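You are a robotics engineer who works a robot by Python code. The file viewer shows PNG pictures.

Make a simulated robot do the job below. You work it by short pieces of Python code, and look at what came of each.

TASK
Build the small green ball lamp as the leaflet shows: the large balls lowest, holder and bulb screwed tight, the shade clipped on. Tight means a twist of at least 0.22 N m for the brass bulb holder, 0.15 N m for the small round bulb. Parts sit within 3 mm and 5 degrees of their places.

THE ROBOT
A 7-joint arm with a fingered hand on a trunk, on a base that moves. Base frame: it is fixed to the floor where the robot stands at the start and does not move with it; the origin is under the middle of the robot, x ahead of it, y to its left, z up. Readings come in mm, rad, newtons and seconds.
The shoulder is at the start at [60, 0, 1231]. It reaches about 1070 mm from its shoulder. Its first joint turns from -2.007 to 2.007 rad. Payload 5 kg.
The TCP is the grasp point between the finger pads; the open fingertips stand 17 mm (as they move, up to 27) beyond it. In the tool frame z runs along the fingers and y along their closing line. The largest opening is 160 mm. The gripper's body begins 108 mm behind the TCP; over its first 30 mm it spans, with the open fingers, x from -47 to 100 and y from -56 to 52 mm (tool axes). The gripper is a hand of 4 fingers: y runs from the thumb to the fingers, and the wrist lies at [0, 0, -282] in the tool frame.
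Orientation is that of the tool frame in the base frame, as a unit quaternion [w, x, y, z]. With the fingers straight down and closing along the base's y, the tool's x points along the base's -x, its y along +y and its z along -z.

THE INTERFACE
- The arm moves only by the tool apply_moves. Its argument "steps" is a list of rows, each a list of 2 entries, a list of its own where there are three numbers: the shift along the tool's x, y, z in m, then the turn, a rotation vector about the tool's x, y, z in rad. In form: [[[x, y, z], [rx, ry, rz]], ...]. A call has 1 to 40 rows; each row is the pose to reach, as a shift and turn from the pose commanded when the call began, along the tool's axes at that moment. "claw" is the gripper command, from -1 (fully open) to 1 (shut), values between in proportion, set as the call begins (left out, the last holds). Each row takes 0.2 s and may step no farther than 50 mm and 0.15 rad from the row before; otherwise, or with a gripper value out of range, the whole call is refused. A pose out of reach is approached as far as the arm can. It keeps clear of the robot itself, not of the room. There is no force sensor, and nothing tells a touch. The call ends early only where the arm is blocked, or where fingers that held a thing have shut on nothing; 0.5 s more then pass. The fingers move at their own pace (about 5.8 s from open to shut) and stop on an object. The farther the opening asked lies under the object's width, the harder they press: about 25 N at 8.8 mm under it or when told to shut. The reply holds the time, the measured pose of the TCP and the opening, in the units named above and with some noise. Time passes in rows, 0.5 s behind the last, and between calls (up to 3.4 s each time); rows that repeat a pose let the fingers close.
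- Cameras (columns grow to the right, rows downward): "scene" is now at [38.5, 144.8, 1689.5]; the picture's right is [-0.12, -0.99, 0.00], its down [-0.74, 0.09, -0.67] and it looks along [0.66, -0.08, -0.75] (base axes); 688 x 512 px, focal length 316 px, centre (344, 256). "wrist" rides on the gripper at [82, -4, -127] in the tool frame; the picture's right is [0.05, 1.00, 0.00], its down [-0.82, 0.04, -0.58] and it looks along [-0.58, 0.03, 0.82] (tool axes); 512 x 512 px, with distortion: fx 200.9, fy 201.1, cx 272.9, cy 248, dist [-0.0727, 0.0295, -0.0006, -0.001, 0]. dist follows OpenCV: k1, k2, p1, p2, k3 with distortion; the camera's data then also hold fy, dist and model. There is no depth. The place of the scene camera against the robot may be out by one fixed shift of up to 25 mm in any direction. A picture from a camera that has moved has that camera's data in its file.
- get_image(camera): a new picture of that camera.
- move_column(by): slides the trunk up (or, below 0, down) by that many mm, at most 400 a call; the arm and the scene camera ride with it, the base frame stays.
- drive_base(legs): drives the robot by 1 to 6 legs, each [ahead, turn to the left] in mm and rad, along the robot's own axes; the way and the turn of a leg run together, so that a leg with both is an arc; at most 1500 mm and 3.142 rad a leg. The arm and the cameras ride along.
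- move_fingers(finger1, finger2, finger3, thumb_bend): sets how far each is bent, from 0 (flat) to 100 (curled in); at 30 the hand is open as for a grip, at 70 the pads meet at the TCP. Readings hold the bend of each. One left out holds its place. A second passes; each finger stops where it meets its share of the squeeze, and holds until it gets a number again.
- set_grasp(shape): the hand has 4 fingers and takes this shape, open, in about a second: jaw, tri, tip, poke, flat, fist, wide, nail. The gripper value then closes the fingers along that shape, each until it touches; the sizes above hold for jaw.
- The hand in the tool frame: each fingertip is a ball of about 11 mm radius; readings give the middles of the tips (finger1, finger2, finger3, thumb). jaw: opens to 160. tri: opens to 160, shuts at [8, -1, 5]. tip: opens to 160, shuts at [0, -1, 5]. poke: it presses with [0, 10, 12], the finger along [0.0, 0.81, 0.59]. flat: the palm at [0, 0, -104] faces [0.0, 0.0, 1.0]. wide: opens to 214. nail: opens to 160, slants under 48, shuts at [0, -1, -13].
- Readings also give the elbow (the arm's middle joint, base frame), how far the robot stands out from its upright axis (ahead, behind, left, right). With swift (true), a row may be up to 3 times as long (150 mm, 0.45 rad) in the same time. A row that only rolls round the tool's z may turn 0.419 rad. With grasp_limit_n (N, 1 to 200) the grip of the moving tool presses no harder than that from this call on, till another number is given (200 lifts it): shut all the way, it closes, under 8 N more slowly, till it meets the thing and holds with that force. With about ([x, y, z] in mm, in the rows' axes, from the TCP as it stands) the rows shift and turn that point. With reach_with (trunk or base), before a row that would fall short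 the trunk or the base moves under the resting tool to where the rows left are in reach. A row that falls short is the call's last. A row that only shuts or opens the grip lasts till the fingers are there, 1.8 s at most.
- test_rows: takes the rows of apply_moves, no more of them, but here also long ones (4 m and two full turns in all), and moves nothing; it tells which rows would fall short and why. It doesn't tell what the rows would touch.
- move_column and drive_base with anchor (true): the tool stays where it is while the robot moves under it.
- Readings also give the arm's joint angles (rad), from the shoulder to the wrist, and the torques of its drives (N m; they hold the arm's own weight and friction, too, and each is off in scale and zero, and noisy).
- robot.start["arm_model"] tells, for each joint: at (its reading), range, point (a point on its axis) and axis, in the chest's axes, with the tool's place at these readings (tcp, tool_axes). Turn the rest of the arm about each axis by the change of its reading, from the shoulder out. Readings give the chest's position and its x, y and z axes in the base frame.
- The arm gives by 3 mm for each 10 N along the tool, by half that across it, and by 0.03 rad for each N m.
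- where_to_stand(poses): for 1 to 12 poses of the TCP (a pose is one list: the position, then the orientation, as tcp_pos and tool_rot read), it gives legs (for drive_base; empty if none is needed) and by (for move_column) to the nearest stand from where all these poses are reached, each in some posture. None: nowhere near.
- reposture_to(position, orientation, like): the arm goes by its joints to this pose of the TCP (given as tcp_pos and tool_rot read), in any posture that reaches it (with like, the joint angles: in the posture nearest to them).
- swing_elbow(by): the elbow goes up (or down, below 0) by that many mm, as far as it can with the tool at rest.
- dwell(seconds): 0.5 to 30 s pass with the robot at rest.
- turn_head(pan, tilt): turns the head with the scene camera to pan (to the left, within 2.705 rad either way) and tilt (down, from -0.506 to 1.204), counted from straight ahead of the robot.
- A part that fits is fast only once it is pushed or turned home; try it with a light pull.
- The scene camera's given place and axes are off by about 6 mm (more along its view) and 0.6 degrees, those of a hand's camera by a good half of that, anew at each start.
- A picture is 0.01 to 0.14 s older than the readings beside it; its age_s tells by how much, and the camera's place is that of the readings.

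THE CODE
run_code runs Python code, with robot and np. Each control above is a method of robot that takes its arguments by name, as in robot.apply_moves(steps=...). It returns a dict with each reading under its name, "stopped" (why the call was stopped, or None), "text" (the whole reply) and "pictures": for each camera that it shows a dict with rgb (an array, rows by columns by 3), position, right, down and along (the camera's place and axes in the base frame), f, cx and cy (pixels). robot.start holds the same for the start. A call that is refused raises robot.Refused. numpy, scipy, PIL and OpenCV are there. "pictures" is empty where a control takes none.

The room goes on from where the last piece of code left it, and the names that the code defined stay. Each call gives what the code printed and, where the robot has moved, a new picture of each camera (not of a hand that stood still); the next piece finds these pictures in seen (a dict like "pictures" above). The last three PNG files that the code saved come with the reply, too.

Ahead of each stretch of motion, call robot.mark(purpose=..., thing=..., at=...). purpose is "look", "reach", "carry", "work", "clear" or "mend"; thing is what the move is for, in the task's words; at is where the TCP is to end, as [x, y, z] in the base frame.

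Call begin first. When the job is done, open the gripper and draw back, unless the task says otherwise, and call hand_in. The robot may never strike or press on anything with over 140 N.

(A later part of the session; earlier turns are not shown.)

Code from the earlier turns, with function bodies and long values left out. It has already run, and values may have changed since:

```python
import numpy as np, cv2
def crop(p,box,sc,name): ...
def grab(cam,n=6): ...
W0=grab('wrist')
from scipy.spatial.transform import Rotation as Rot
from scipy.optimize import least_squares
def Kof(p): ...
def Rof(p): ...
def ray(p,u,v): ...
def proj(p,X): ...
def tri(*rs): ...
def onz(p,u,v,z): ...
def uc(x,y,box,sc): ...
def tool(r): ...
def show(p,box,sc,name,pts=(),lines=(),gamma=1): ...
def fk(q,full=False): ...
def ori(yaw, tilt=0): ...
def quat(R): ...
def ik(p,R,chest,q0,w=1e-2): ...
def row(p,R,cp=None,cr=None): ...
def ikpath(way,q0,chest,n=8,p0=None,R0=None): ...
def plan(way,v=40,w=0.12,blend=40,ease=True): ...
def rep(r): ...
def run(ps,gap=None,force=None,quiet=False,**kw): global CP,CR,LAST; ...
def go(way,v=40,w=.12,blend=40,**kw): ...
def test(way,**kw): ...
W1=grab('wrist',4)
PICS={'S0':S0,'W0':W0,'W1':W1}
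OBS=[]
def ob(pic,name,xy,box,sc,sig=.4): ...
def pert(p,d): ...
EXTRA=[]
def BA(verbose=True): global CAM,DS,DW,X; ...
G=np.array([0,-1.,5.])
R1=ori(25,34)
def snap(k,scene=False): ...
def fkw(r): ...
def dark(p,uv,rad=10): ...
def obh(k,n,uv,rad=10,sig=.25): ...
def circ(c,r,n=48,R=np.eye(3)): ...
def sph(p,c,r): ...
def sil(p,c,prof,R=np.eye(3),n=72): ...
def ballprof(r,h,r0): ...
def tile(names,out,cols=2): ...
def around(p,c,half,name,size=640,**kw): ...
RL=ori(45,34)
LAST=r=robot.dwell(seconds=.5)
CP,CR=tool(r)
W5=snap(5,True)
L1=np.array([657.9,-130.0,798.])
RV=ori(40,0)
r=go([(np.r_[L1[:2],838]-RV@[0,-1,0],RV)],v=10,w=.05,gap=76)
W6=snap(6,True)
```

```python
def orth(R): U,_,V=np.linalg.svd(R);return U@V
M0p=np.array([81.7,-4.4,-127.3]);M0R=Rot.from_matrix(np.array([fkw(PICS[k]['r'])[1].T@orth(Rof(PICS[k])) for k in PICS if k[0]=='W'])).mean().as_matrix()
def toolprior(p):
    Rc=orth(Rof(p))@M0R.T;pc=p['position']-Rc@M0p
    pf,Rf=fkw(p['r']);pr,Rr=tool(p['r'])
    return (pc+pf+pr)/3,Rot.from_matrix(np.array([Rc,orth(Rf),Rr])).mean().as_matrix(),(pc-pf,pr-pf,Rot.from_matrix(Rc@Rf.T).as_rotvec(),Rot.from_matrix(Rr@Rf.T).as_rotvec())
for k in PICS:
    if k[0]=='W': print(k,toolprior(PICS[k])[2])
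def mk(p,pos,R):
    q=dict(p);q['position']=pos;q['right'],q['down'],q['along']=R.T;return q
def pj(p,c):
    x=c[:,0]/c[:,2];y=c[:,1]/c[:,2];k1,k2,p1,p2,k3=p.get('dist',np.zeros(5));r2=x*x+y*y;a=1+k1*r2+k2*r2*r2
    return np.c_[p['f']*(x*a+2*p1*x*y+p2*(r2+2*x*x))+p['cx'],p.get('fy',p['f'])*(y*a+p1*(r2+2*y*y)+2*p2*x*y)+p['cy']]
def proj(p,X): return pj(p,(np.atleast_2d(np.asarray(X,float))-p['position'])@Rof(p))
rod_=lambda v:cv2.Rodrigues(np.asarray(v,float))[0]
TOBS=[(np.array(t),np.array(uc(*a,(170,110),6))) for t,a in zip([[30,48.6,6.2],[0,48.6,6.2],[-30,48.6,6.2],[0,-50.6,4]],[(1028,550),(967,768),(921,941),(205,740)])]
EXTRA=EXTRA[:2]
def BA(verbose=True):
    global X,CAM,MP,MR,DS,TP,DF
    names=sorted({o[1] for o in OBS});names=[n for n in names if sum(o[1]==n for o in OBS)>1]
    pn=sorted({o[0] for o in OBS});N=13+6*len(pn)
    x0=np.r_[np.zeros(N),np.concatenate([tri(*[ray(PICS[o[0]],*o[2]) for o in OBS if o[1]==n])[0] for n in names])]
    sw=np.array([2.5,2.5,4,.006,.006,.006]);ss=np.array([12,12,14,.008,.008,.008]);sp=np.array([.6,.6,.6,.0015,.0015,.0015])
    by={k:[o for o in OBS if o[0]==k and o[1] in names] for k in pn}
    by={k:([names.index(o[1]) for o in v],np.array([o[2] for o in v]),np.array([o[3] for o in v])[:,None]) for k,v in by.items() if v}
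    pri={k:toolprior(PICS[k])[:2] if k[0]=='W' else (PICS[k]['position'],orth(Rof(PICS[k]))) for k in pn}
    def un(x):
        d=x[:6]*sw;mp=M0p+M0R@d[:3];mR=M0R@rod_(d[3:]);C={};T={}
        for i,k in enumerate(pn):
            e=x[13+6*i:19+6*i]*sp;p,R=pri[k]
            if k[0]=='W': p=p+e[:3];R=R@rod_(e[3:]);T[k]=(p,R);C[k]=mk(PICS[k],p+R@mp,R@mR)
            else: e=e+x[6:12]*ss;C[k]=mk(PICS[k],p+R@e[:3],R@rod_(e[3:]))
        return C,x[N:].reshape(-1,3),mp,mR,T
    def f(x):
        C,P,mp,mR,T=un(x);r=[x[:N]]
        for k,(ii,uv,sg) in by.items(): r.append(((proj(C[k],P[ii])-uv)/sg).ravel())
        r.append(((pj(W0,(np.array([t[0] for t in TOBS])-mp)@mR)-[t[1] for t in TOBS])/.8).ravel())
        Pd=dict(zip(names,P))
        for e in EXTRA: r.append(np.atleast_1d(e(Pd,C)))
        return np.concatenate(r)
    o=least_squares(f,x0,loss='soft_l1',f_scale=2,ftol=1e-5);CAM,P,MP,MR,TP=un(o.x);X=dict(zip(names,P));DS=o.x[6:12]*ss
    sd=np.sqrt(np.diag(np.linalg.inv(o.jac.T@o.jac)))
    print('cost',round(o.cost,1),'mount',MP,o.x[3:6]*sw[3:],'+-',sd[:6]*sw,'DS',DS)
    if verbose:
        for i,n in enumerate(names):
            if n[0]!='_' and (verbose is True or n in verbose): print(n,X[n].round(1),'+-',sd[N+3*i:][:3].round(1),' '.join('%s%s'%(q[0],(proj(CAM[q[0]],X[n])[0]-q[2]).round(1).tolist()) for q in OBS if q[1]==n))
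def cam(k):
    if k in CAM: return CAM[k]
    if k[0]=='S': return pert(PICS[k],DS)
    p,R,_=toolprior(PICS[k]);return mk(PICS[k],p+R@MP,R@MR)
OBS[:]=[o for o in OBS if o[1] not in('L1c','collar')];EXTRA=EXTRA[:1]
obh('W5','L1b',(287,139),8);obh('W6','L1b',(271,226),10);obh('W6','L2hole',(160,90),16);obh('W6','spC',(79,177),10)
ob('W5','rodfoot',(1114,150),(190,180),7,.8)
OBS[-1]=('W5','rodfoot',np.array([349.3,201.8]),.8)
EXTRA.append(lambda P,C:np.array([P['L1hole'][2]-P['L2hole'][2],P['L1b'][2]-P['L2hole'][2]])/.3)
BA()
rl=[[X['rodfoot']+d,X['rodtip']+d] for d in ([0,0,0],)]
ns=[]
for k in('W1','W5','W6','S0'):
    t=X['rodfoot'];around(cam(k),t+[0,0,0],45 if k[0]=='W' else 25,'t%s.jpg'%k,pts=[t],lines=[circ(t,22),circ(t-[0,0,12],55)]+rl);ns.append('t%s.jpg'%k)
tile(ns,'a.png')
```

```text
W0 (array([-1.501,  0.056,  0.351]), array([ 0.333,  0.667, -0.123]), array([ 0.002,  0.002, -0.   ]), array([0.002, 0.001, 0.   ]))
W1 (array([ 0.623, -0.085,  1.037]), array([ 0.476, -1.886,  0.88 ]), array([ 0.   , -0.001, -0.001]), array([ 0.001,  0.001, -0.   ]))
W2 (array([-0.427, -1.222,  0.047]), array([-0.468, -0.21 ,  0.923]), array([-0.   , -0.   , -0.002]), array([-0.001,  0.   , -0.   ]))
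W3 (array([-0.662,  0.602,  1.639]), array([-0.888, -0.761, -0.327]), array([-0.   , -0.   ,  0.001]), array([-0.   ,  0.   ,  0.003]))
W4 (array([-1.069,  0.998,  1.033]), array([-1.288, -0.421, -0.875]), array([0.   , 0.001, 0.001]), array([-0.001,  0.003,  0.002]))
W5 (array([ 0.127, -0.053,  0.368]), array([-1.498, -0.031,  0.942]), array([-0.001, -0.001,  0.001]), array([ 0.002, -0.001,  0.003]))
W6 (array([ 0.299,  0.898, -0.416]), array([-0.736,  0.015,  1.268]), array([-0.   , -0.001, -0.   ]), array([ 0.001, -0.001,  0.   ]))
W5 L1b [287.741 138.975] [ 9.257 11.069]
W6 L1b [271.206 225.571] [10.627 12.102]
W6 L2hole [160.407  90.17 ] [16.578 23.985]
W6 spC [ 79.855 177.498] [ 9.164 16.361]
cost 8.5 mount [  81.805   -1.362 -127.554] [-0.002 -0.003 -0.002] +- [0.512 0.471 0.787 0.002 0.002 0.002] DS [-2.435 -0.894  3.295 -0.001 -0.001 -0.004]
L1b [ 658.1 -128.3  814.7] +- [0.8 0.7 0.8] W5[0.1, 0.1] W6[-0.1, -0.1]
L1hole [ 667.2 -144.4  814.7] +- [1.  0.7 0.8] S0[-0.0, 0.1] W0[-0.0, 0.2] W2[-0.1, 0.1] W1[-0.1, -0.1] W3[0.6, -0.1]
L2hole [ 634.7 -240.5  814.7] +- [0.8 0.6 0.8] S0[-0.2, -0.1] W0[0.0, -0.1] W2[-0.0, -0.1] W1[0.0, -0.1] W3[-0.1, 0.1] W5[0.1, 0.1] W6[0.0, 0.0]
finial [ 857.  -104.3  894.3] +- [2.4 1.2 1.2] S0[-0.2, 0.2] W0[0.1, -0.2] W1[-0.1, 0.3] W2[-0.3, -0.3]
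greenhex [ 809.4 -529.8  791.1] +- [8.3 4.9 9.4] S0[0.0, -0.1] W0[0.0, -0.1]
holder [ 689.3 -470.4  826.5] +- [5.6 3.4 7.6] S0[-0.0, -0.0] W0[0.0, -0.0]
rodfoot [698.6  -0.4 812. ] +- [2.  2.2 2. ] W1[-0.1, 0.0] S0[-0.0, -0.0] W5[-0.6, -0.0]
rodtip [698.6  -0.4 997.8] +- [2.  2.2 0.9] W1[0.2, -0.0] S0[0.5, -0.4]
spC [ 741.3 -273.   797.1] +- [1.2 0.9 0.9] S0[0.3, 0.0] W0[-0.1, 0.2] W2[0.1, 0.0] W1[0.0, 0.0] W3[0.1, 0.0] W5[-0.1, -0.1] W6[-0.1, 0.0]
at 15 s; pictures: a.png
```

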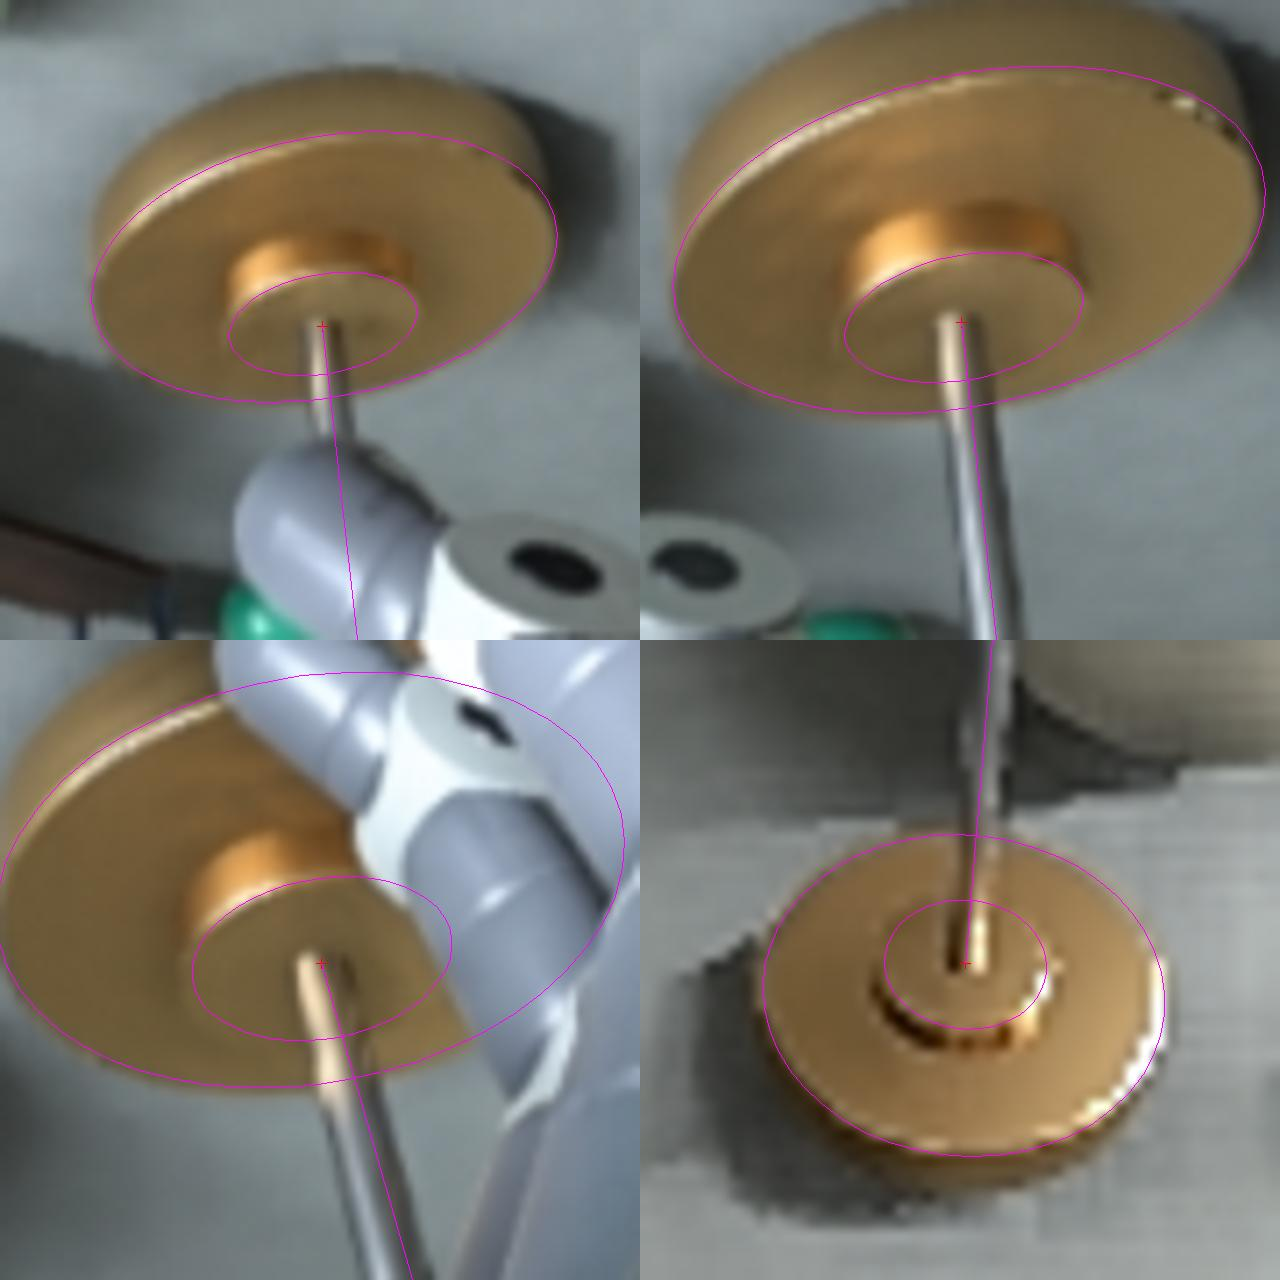

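```python
OBS.append(('W6','rodfoot',proj(cam('W6'),X['rodfoot'])[0]+[.7,.2],.6))
L1=X['L1b']
r=go([(np.r_[L1[:2],799.8]-RV@[0,-1,0],RV)],v=15)
W7=snap(7)
r=run([(CP,CR)],gap=0,force=10)
W8=snap(8)
show(W7,(180,150,380,300),6,'a.png');show(W8,(180,150,380,300),6,'b.png')
```

```text
t 15.9 stop None tcp [ 659.1 -127.9  799.8] err [ 1.682 -0.404  0.   ] rot err [-0.001  0.002 -0.004] gap 76.3 bend [51.0, 51.0, 51.0, 51.0]
  tips [[30.8, 48.2, 6.3], [0.1, 48.6, 6.0], [-30.3, 49.0, 6.5], [0.1, -50.6, 3.9]] 
  q [0.443, 1.105, 0.339, 1.471, -0.709, 0.763, -2.33] tau [-0.57, -20.47, 5.48, -6.3, -0.12, 0.1, 0.05] chest [0.5, 0.2, 1230.6] elbow [393.5, -142.5, 1370.2]
cam in read tool [  81.489   -4.368 -127.15 ] in cmd [  80.238   -5.52  -127.3  ]
t 18.7 stop None tcp [ 659.  -128.3  799.5] err [ 1.582 -0.804 -0.3  ] rot err [-0.001  0.002 -0.004] gap 41.6 bend [65.0, 57.0, 65.0, 57.0]
  tips [[31.0, 21.3, 6.2], [-1.2, 36.9, 5.8], [-30.4, 21.2, 6.1], [0.4, -37.7, 3.9]] 
  q [0.443, 1.105, 0.339, 1.473, -0.709, 0.761, -2.33] tau [-0.7, -20.71, 6.09, -6.77, -0.06, 0.17, 0.01] chest [0.5, 0.1, 1230.5] elbow [390.9, -146.5, 1368.6]
cam in read tool [  81.566   -4.304 -127.15 ] in cmd [  80.648   -5.697 -127.   ]
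at 19 s; pictures: scene, wrist, a.png, b.png
```

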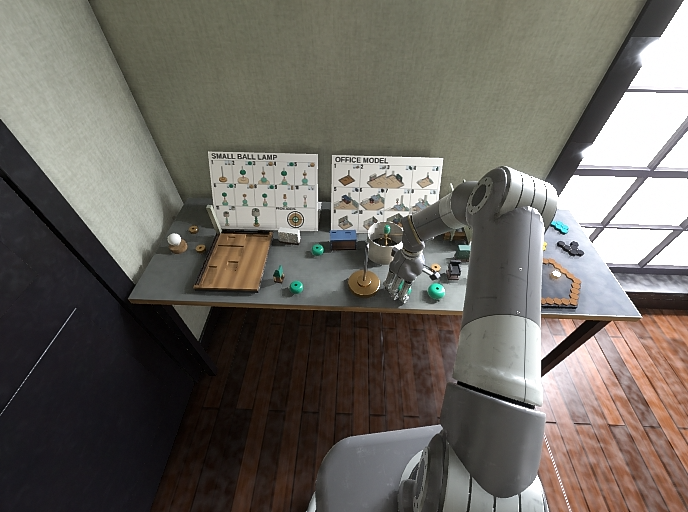

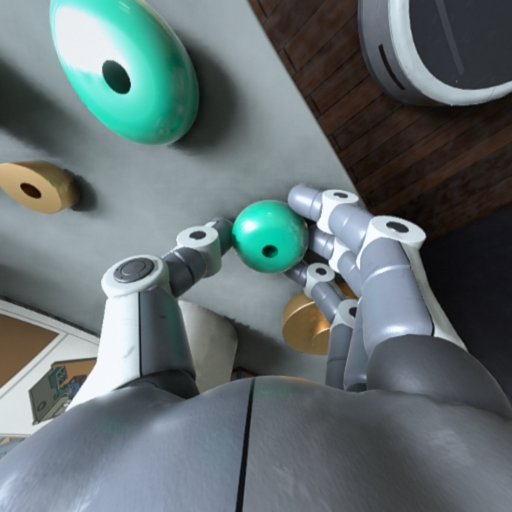

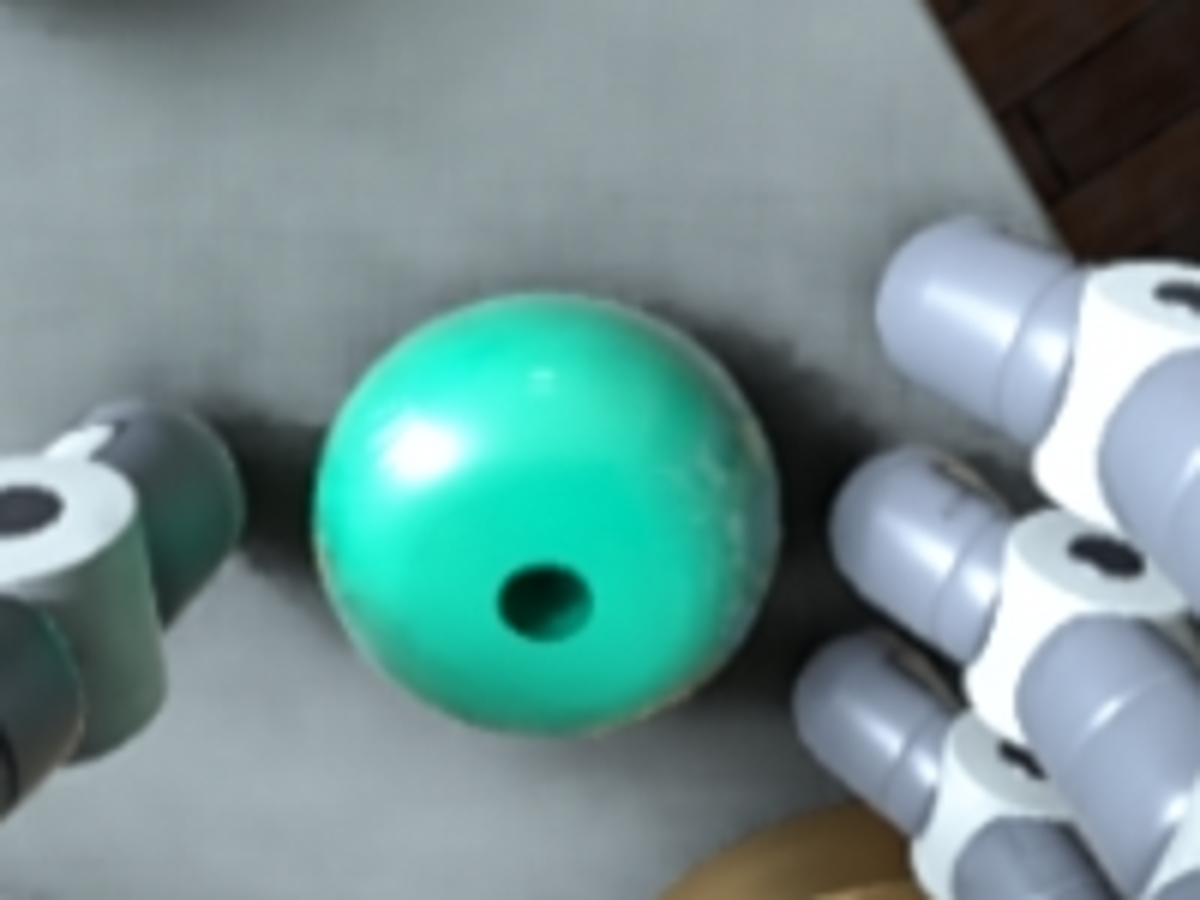

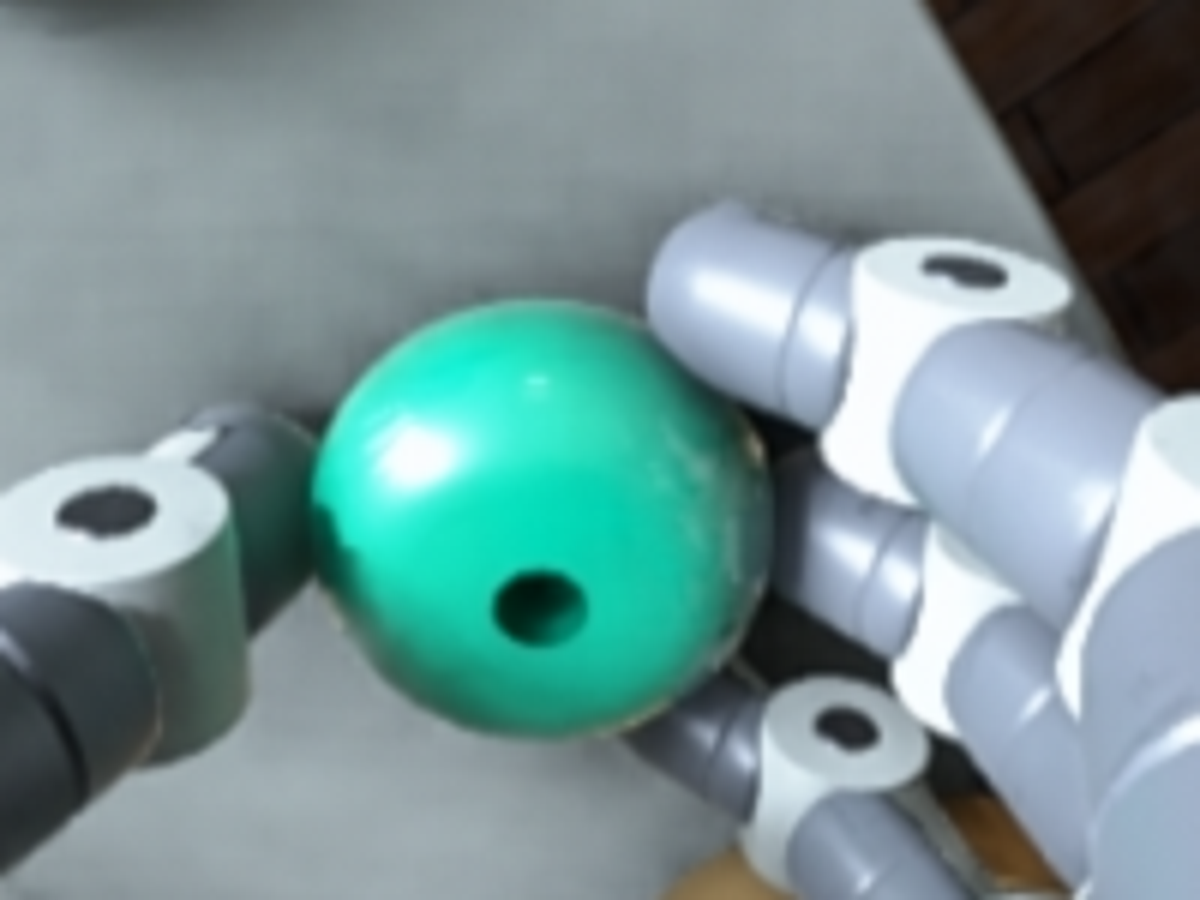

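```python
robot.mark(purpose='carry',thing='first large ball',at=[697.,-2.,832.])
r=run([(CP+[0,0,z],CR) for z in (3,9,18,26)])
W9=snap(9)
for k in('W7','W8','W9'): print(dark(PICS[k],(270,250),12))
obh('W7','L1b',(270,250),12);obh('W7','L2hole',(116,76),24,.5);obh('W7','spC',(31,190),14,.4)
show(W9,(180,150,380,300),6,'a.png')
```

```text
t 19.9 stop None tcp [ 658.6 -128.1  825.5] err [ 1.182 -0.604 -0.3  ] rot err [-0.001  0.002 -0.007] gap 41.6 bend [65.0, 57.0, 65.0, 57.0]
  tips [[31.0, 21.3, 6.2], [-1.2, 36.9, 5.8], [-29.8, 19.6, 6.2], [0.4, -37.7, 3.9]] 
  q [0.454, 1.051, 0.353, 1.501, -0.705, 0.792, -2.344] tau [-0.22, -21.03, 6.76, -7.39, -0.07, 0.27, -0.06] chest [0.5, 0.1, 1230.6] elbow [380.9, -142.4, 1393.6]
cam in read tool [  82.409   -5.233 -126.549] in cmd [  81.686   -6.001 -126.4  ]
(array([269.839, 249.677]), array([12.13 , 14.883]))
(array([268.907, 250.682]), array([11.912, 14.735]))
(array([268.758, 250.668]), array([11.942, 14.706]))
W7 L1b [269.839 249.677] [12.13  14.883]
W7 L2hole [115.538  75.735] [22.413 38.172]
W7 spC [ 30.011 189.647] [10.59  23.865]
at 20 s; pictures: scene, wrist, a.png
```

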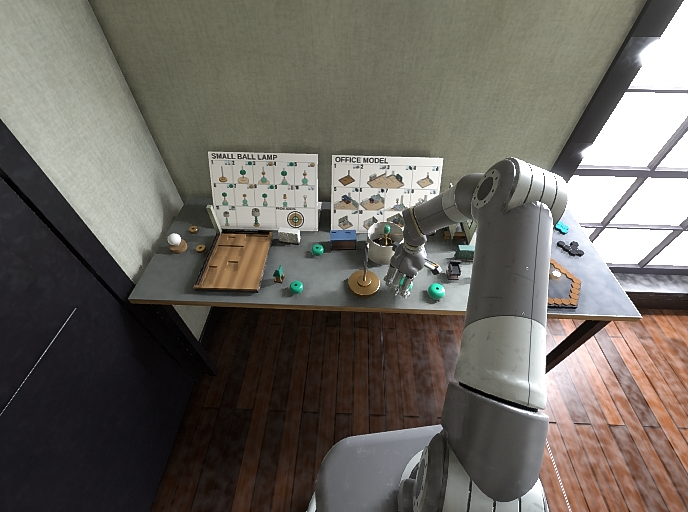

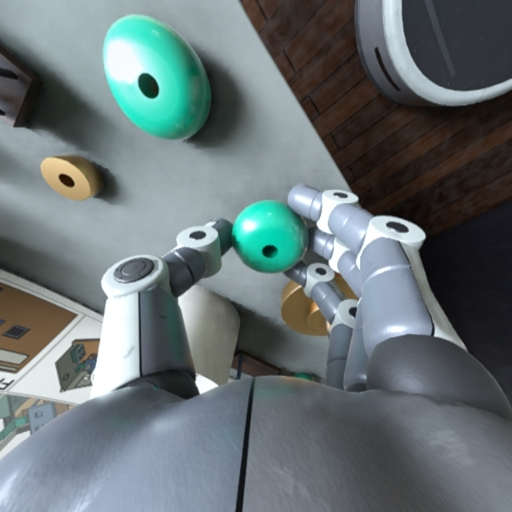

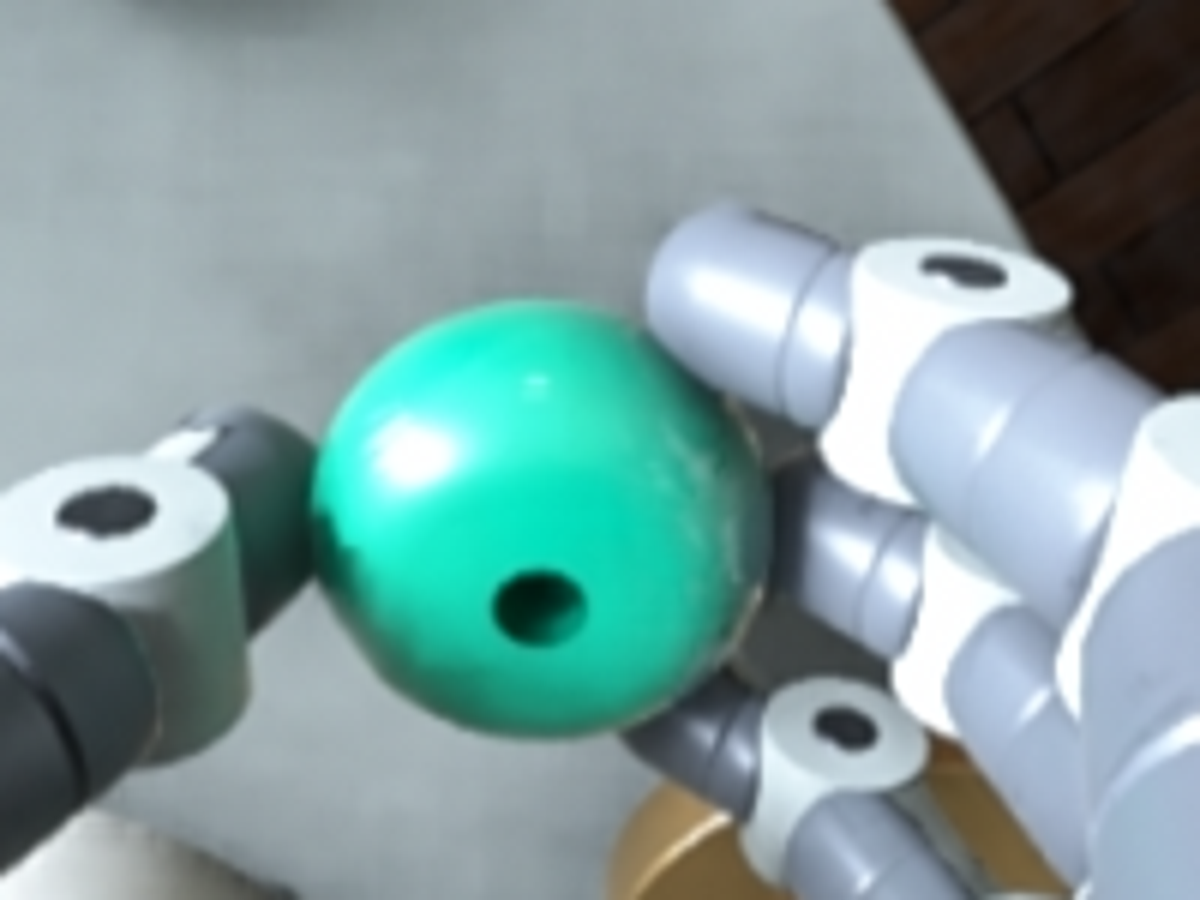

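```python
r=go([([645,-46,1012],RV)],v=30)
W10=snap(10,True)
print(dark(W10,(270,250),12))
t=X['rodfoot']
show(cam('W10'),(200,150,340,310),7,'a.png',pts=[t,X['rodtip']],lines=[circ(t,22),circ(t-[0,0,12],55)])
```

```text
t 21.8 stop None tcp [ 644.4  -46.8 1012.8] err [-0.6 -0.8  0.8] rot err [-0.002 -0.001 -0.004] gap 41.6 bend [65.0, 57.0, 65.0, 57.0]
  tips [[31.0, 21.3, 6.2], [-1.2, 36.9, 5.8], [-29.8, 19.6, 6.2], [0.4, -37.7, 3.9]] 
  q [0.414, 0.686, 0.459, 1.639, -0.653, 1.058, -2.363] tau [-0.39, -17.92, 5.71, -9.39, -0.1, 0.29, -0.04] chest [0.5, 0.2, 1230.5] elbow [315.4, -93.5, 1506.6]
cam in read tool [  82.245   -5.629 -127.134] in cmd [  83.153   -5.287 -128.   ]
(array([268.822, 250.564]), array([11.647, 14.911]))
at 22 s; pictures: scene, wrist, a.png
```

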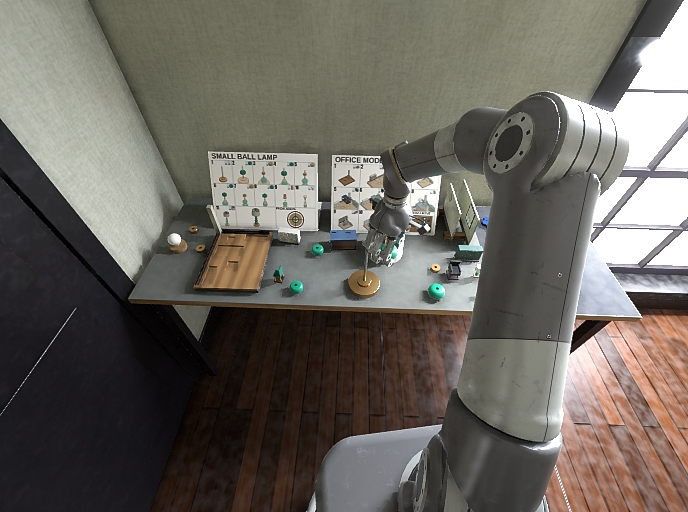

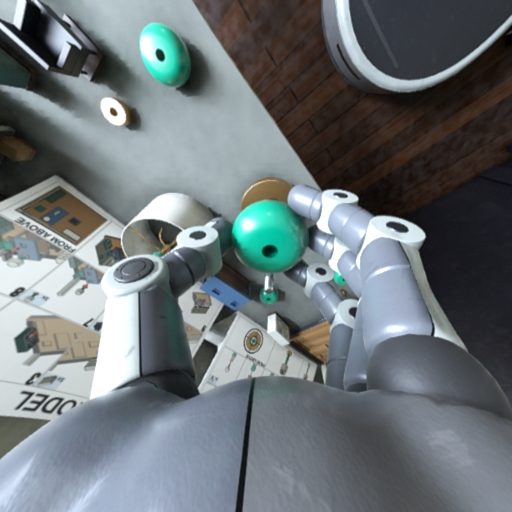

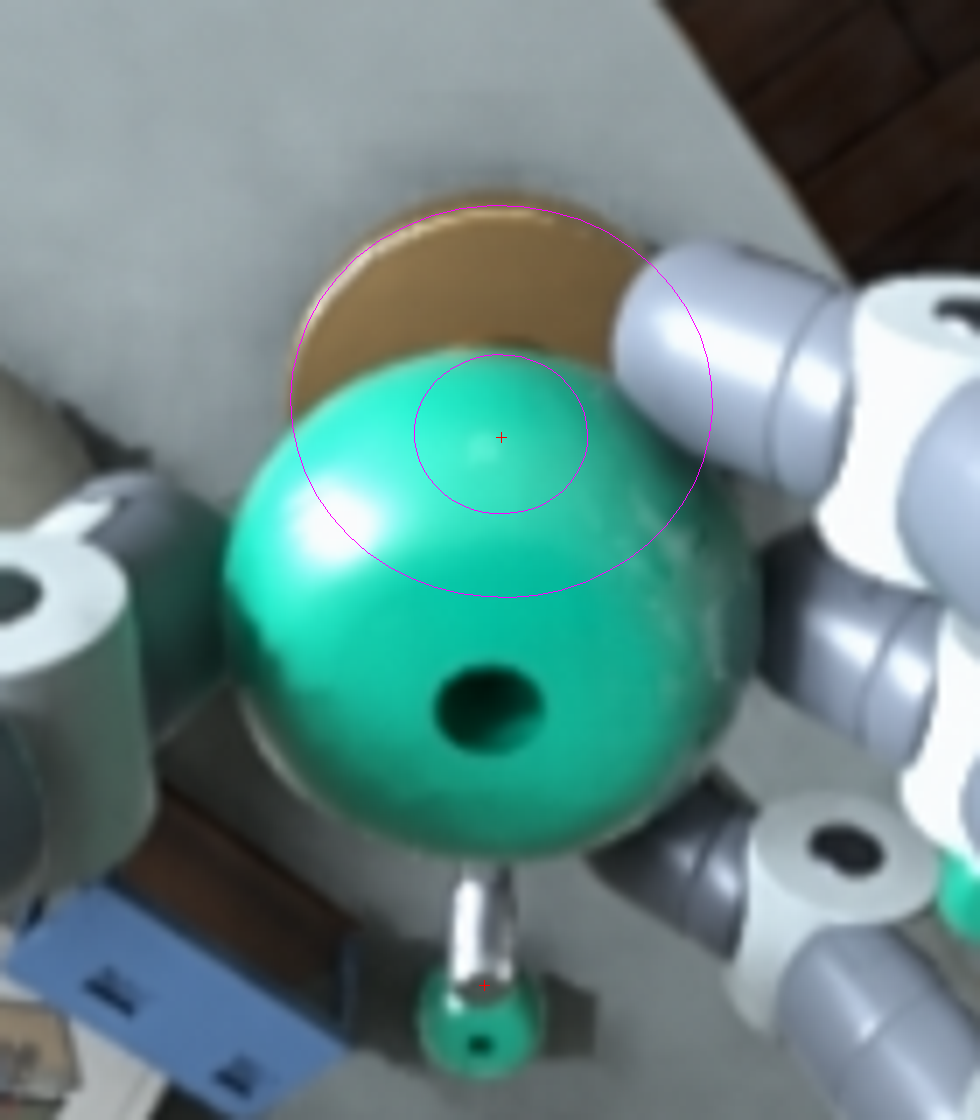

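```python
ob('W10','rodtip',(482,988),(200,150),7,.3)
obh('W10','L2hole',(159,54),8);obh('W10','spC',(112,111),7)
obh('W9','L2hole',(149,85),18,.4);obh('W9','spC',(66,180),11)
BA()
def inhand(uv,z):
    o,d=ray(mk(W0,MP,MR),*uv);return o+d*(z-o[2])/d[2]
p,R=TP['W7'];h7=R.T@(X['L1b']-p);print(h7)
H=inhand(dark(W10,(270,250),12)[0],h7[2]);print(H)
ROD=X['rodtip'].copy()
pH=ROD+[0,0,34+6]-RV@H;print(pH)
r=go([(pH+[-30,-25,6],RV),(pH,RV)],v=20)
W11=snap(11,True)
t=X['rodfoot']
show(cam('W11'),(200,110,340,290),7,'a.png',pts=[t,X['rodtip']],lines=[circ(t,22),circ(t-[0,0,12],55),[t+RV[:,1]*5,ROD+RV[:,1]*5],[t-RV[:,1]*5,ROD-RV[:,1]*5]])
p,R,_=toolprior(W11);print('hole bottom',p+R@(H+[0,0,34]),ROD)
around(cam('S11'),ROD,35,'b.png',size=900)
```

```text
W10 L2hole [159.817  54.702] [ 8.057 13.143]
W10 spC [113.076 111.595] [5.901 9.388]
W9 L2hole [148.098  85.443] [18.019 27.257]
W9 spC [ 66.223 180.103] [ 9.595 18.294]
cost 9.9 mount [  81.805   -1.323 -127.47 ] [-0.002 -0.004 -0.001] +- [0.456 0.423 0.675 0.002 0.002 0.002] DS [-2.509 -1.187  3.304 -0.001 -0.001 -0.004]
L1b [ 658.2 -128.1  814.5] +- [0.6 0.5 0.7] W5[0.0, 0.1] W6[-0.0, -0.1] W7[-0.0, -0.0]
L1hole [ 667.3 -144.2  814.6] +- [0.8 0.6 0.7] S0[-0.1, 0.1] W0[-0.0, 0.2] W2[-0.0, 0.1] W1[-0.1, -0.1] W3[0.6, -0.2]
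L2hole [ 634.7 -240.4  814.6] +- [0.6 0.6 0.6] S0[-0.1, -0.1] W0[0.0, -0.1] W2[-0.1, -0.0] W1[-0.0, -0.0] W3[-0.1, 0.1] W5[0.0, 0.2] W6[-0.0, -0.0] W7[0.1, 0.1] W10[-0.0, -0.0] W9[0.1, -0.0]
finial [ 857.2 -104.3  894.2] +- [2.2 1.1 1.1] S0[-0.2, 0.2] W0[0.1, -0.2] W1[-0.1, 0.3] W2[-0.3, -0.3]
greenhex [ 809.5 -530.   790.4] +- [8.  4.7 9. ] S0[0.0, -0.1] W0[0.0, -0.0]
holder [ 689.3 -470.4  826. ] +- [5.4 3.2 7.1] S0[-0.0, -0.0] W0[0.0, -0.0]
rodfoot [698.6  -0.3 812.2] +- [0.9 0.9 1.2] W1[-0.1, 0.1] S0[0.0, -0.1] W5[-0.6, 0.1] W6[-0.5, -0.0]
rodtip [698.7  -0.4 998. ] +- [0.8 0.9 0.9] W1[0.3, 0.0] S0[0.5, -0.5] W10[0.1, -0.0]
spC [ 741.2 -272.9  796.8] +- [0.9 0.7 0.7] S0[0.3, 0.0] W0[-0.0, 0.2] W2[0.1, -0.0] W1[0.1, -0.0] W3[0.2, 0.0] W5[-0.0, -0.1] W6[-0.0, 0.1] W7[-0.1, -0.1] W10[0.0, 0.1] W9[-0.1, 0.0]
[  1.016   0.472 -15.387]
[  0.205  -0.195 -15.387]
[ 698.777   -0.083 1022.648]
t 23.2 stop None tcp [ 701.4    0.2 1022.6] err [ 2.623  0.283 -0.048] rot err [-0.001  0.004 -0.007] gap 41.6 bend [65.0, 57.0, 65.0, 57.0]
  tips [[31.0, 21.3, 6.2], [-1.2, 36.9, 5.8], [-29.8, 19.6, 6.2], [0.4, -37.7, 3.9]] 
  q [0.284, 0.792, 0.445, 1.407, -0.7, 1.208, -2.36] tau [-0.19, -20.74, 6.68, -9.79, -0.06, 0.07, -0.01] chest [0.5, 0.1, 1230.6] elbow [351.4, -69.0, 1479.5]
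cam in read tool [  83.586   -5.02  -127.593] in cmd [  80.947   -6.117 -127.852]
hole bottom [ 701.025   -0.338 1004.174] [698.745  -0.365 998.035]
at 23 s; pictures: scene, wrist, a.png, b.png
```

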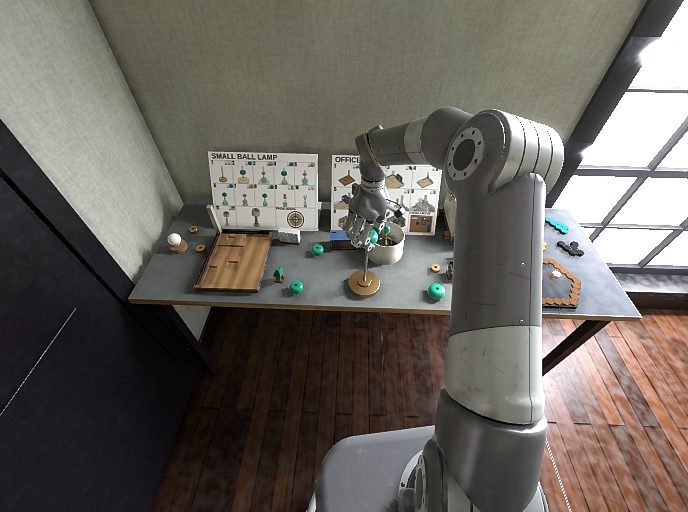

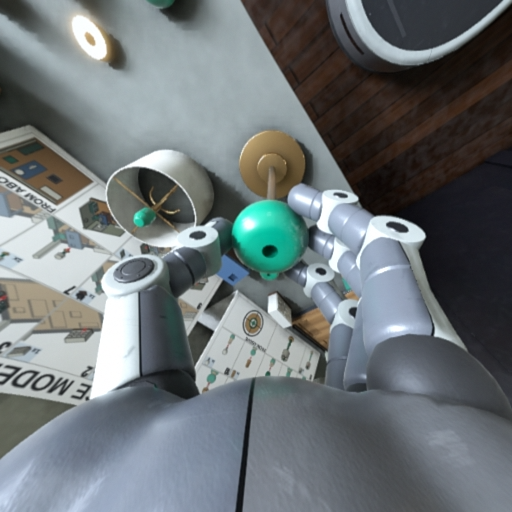

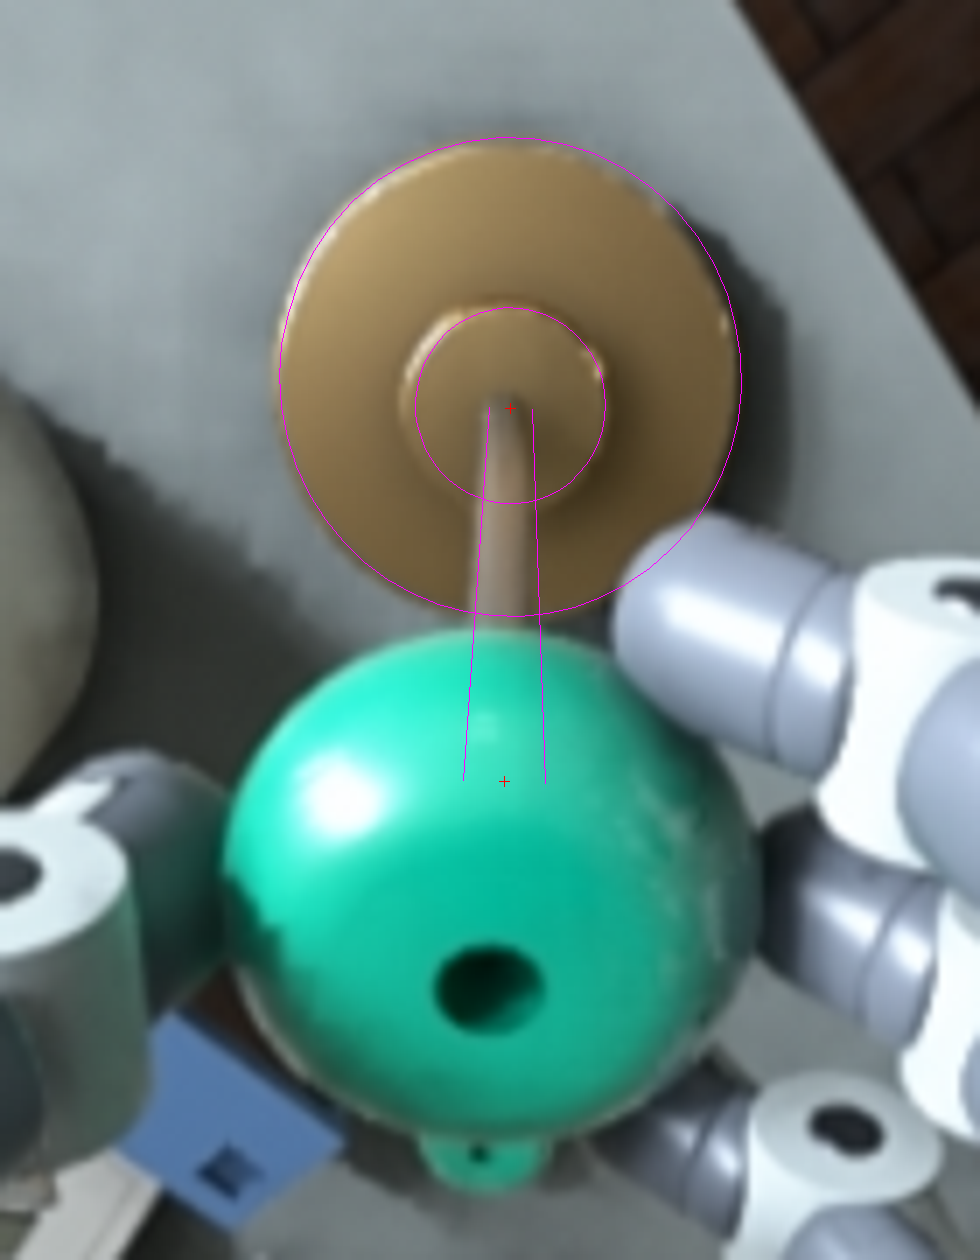

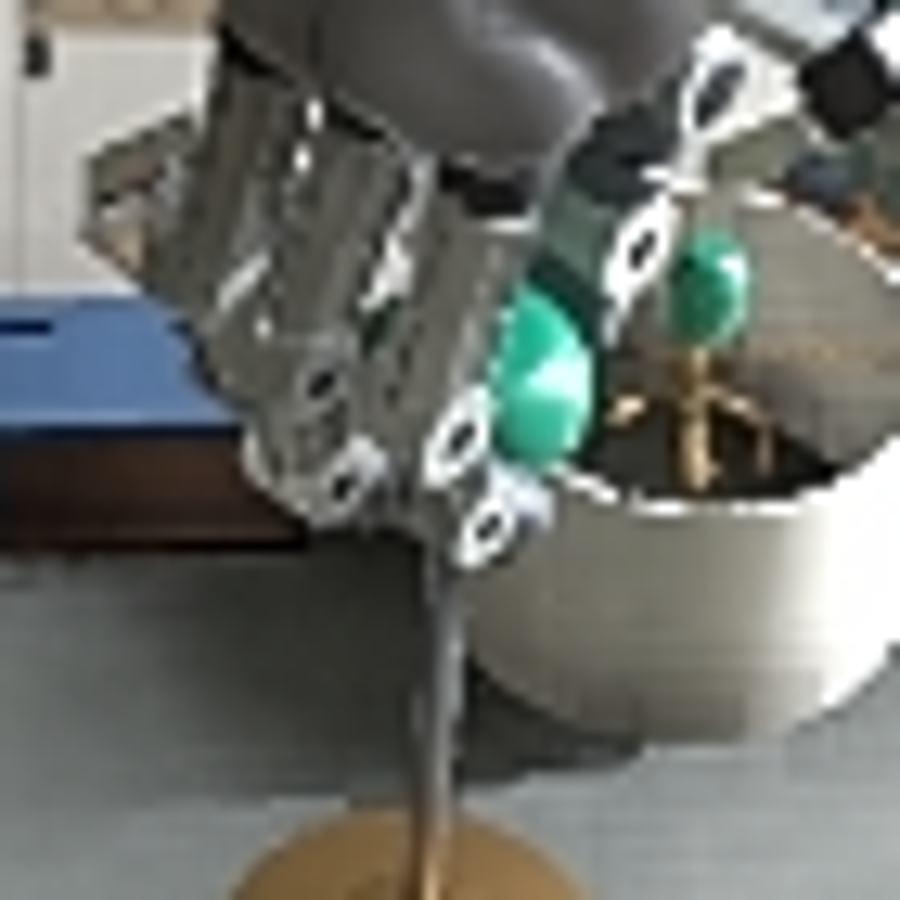

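```python
ob('W11','rodfoot',(505.5,409),(200,110),7,.3)
def wrench(r,r0):
    q=np.array(r['joint angles']);p,R,pts,axs=fk(q,True)
    J=np.array([np.cross(a,(p-t)/1000) for a,t in zip(axs,pts)]);d=np.array(r['joint torques'])-r0['joint torques']
    w=1/np.array([.5,.6,.5,.4,.1,.12,.06]);return -np.array(r['chest axes']).T@np.linalg.lstsq(J*w[:,None],d*w,rcond=None)[0]
r0=LAST
d=np.array([-1.2,-.4,0])
r=run([(CP+d+[0,0,-z],CR) for z in (1.5,4,7,10,14)])
W12=snap(12);print(dark(W12,(270,250),12),wrench(r,r0))
def rodview(k,name='a.png',box=(200,110,340,290),sc=6):
    t=X['rodfoot'];y=PICS[k]['CR'][:,1];show(cam(k),box,sc,name,pts=[t,ROD],lines=[circ(t,22),circ(t-[0,0,12],55),[t+y*5,ROD+y*5],[t-y*5,ROD-y*5]])
rodview('W12')
p,R,_=toolprior(W12);print('hole bottom',p+R@(H+[0,0,34]),ROD)
```

```text
t 24.5 stop None tcp [ 699.1    1.2 1008.2] err [ 1.523  1.683 -0.448] rot err [-0.001  0.004 -0.004] gap 41.6 bend [65.0, 57.0, 65.0, 57.0]
  tips [[31.0, 21.3, 6.2], [-1.2, 36.9, 5.8], [-29.8, 19.6, 6.2], [0.4, -37.7, 3.9]] 
  q [0.284, 0.808, 0.442, 1.421, -0.698, 1.173, -2.34] tau [-0.9, -20.56, 6.33, -9.98, -0.13, 0.04, 0.05] chest [0.5, 0.2, 1230.6] elbow [358.5, -66.5, 1473.3]
cam in read tool [  82.164   -4.179 -127.098] in cmd [  79.453   -3.714 -126.952]
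(array([268.811, 250.413]), array([11.313, 14.953])) [-0.265  0.03   0.253]
hole bottom [699.155   0.927 989.409] [698.745  -0.365 998.035]
at 24 s; pictures: scene, wrist, a.png
```

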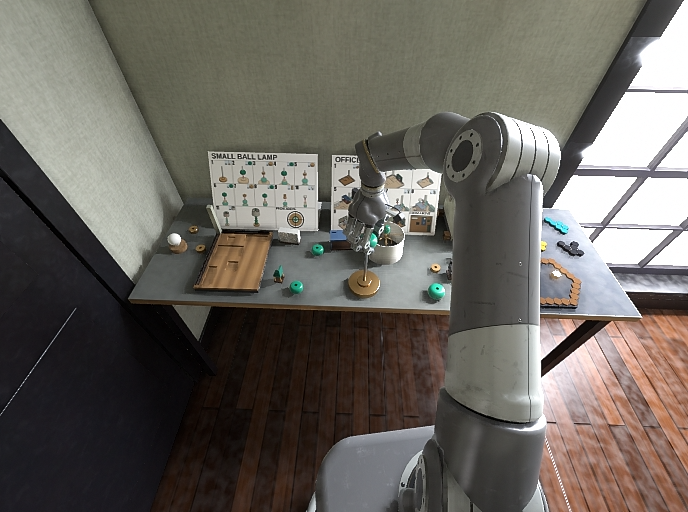

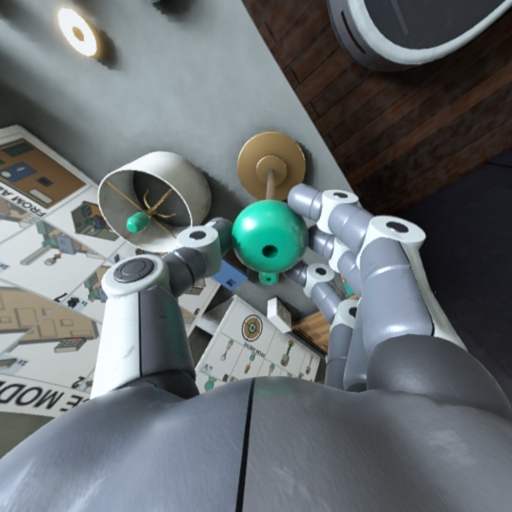

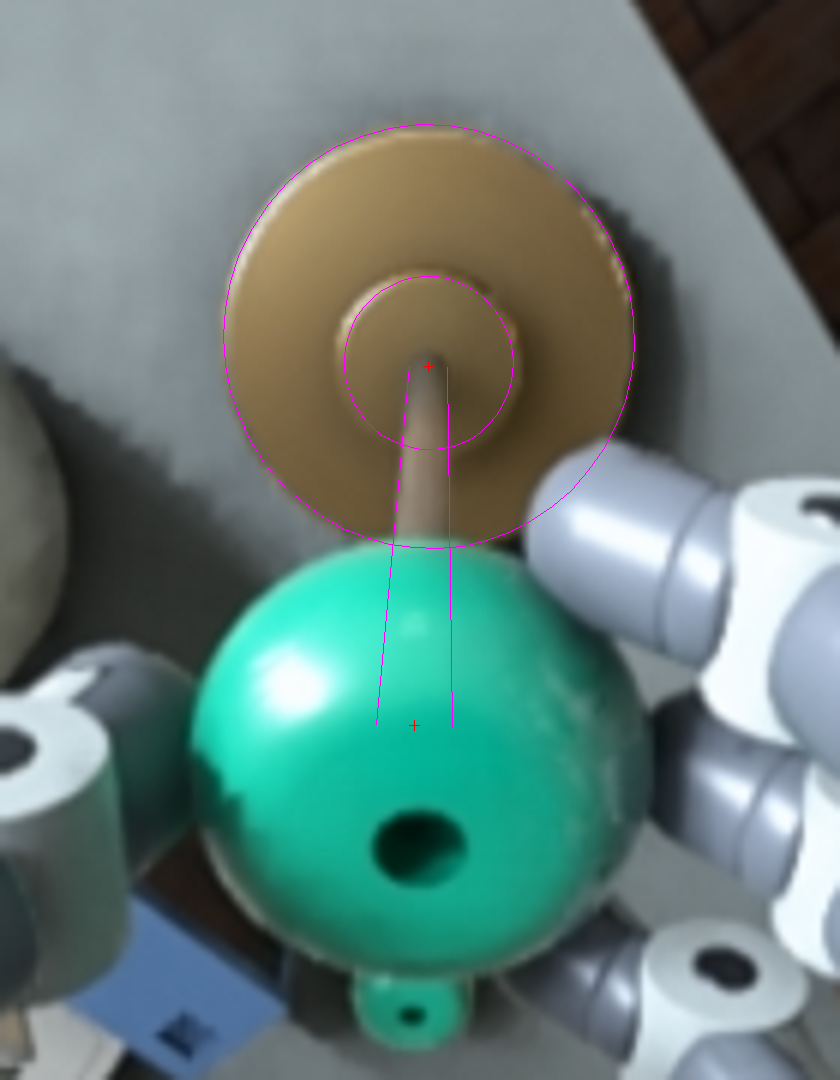

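```python
r0=LAST
r=go([(np.r_[CP[:2],912],CR)],v=18,force=4)
W13=snap(13);print(wrench(r,r0))
rodview('W13',box=(190,120,350,400),sc=4.5)
p,R,_=toolprior(W13);print('hole',p+R@(H+[0,0,17]),ROD)
```

```text
t 26.2 stop None tcp [699.7   0.1 912.2] err [2.123 0.583 0.2  ] rot err [-0.001  0.002 -0.004] gap 41.6 bend [64.0, 57.0, 65.0, 57.0]
  tips [[29.5, 20.9, 6.6], [-1.2, 36.9, 5.8], [-30.3, 21.0, 6.0], [-0.1, -38.7, 4.2]] 
  q [0.264, 0.953, 0.405, 1.429, -0.709, 0.997, -2.248] tau [-0.05, -21.49, 6.31, -8.49, -0.08, 0.14, 0.07] chest [0.6, 0.2, 1230.6] elbow [389.8, -70.3, 1425.3]
cam in read tool [  82.014   -4.842 -127.349] in cmd [  79.792   -5.519 -127.7  ]
[ 1.043  0.252 -0.249]
hole [699.68   -0.654 910.137] [698.745  -0.365 998.035]
at 26 s; pictures: scene, wrist, a.png
```

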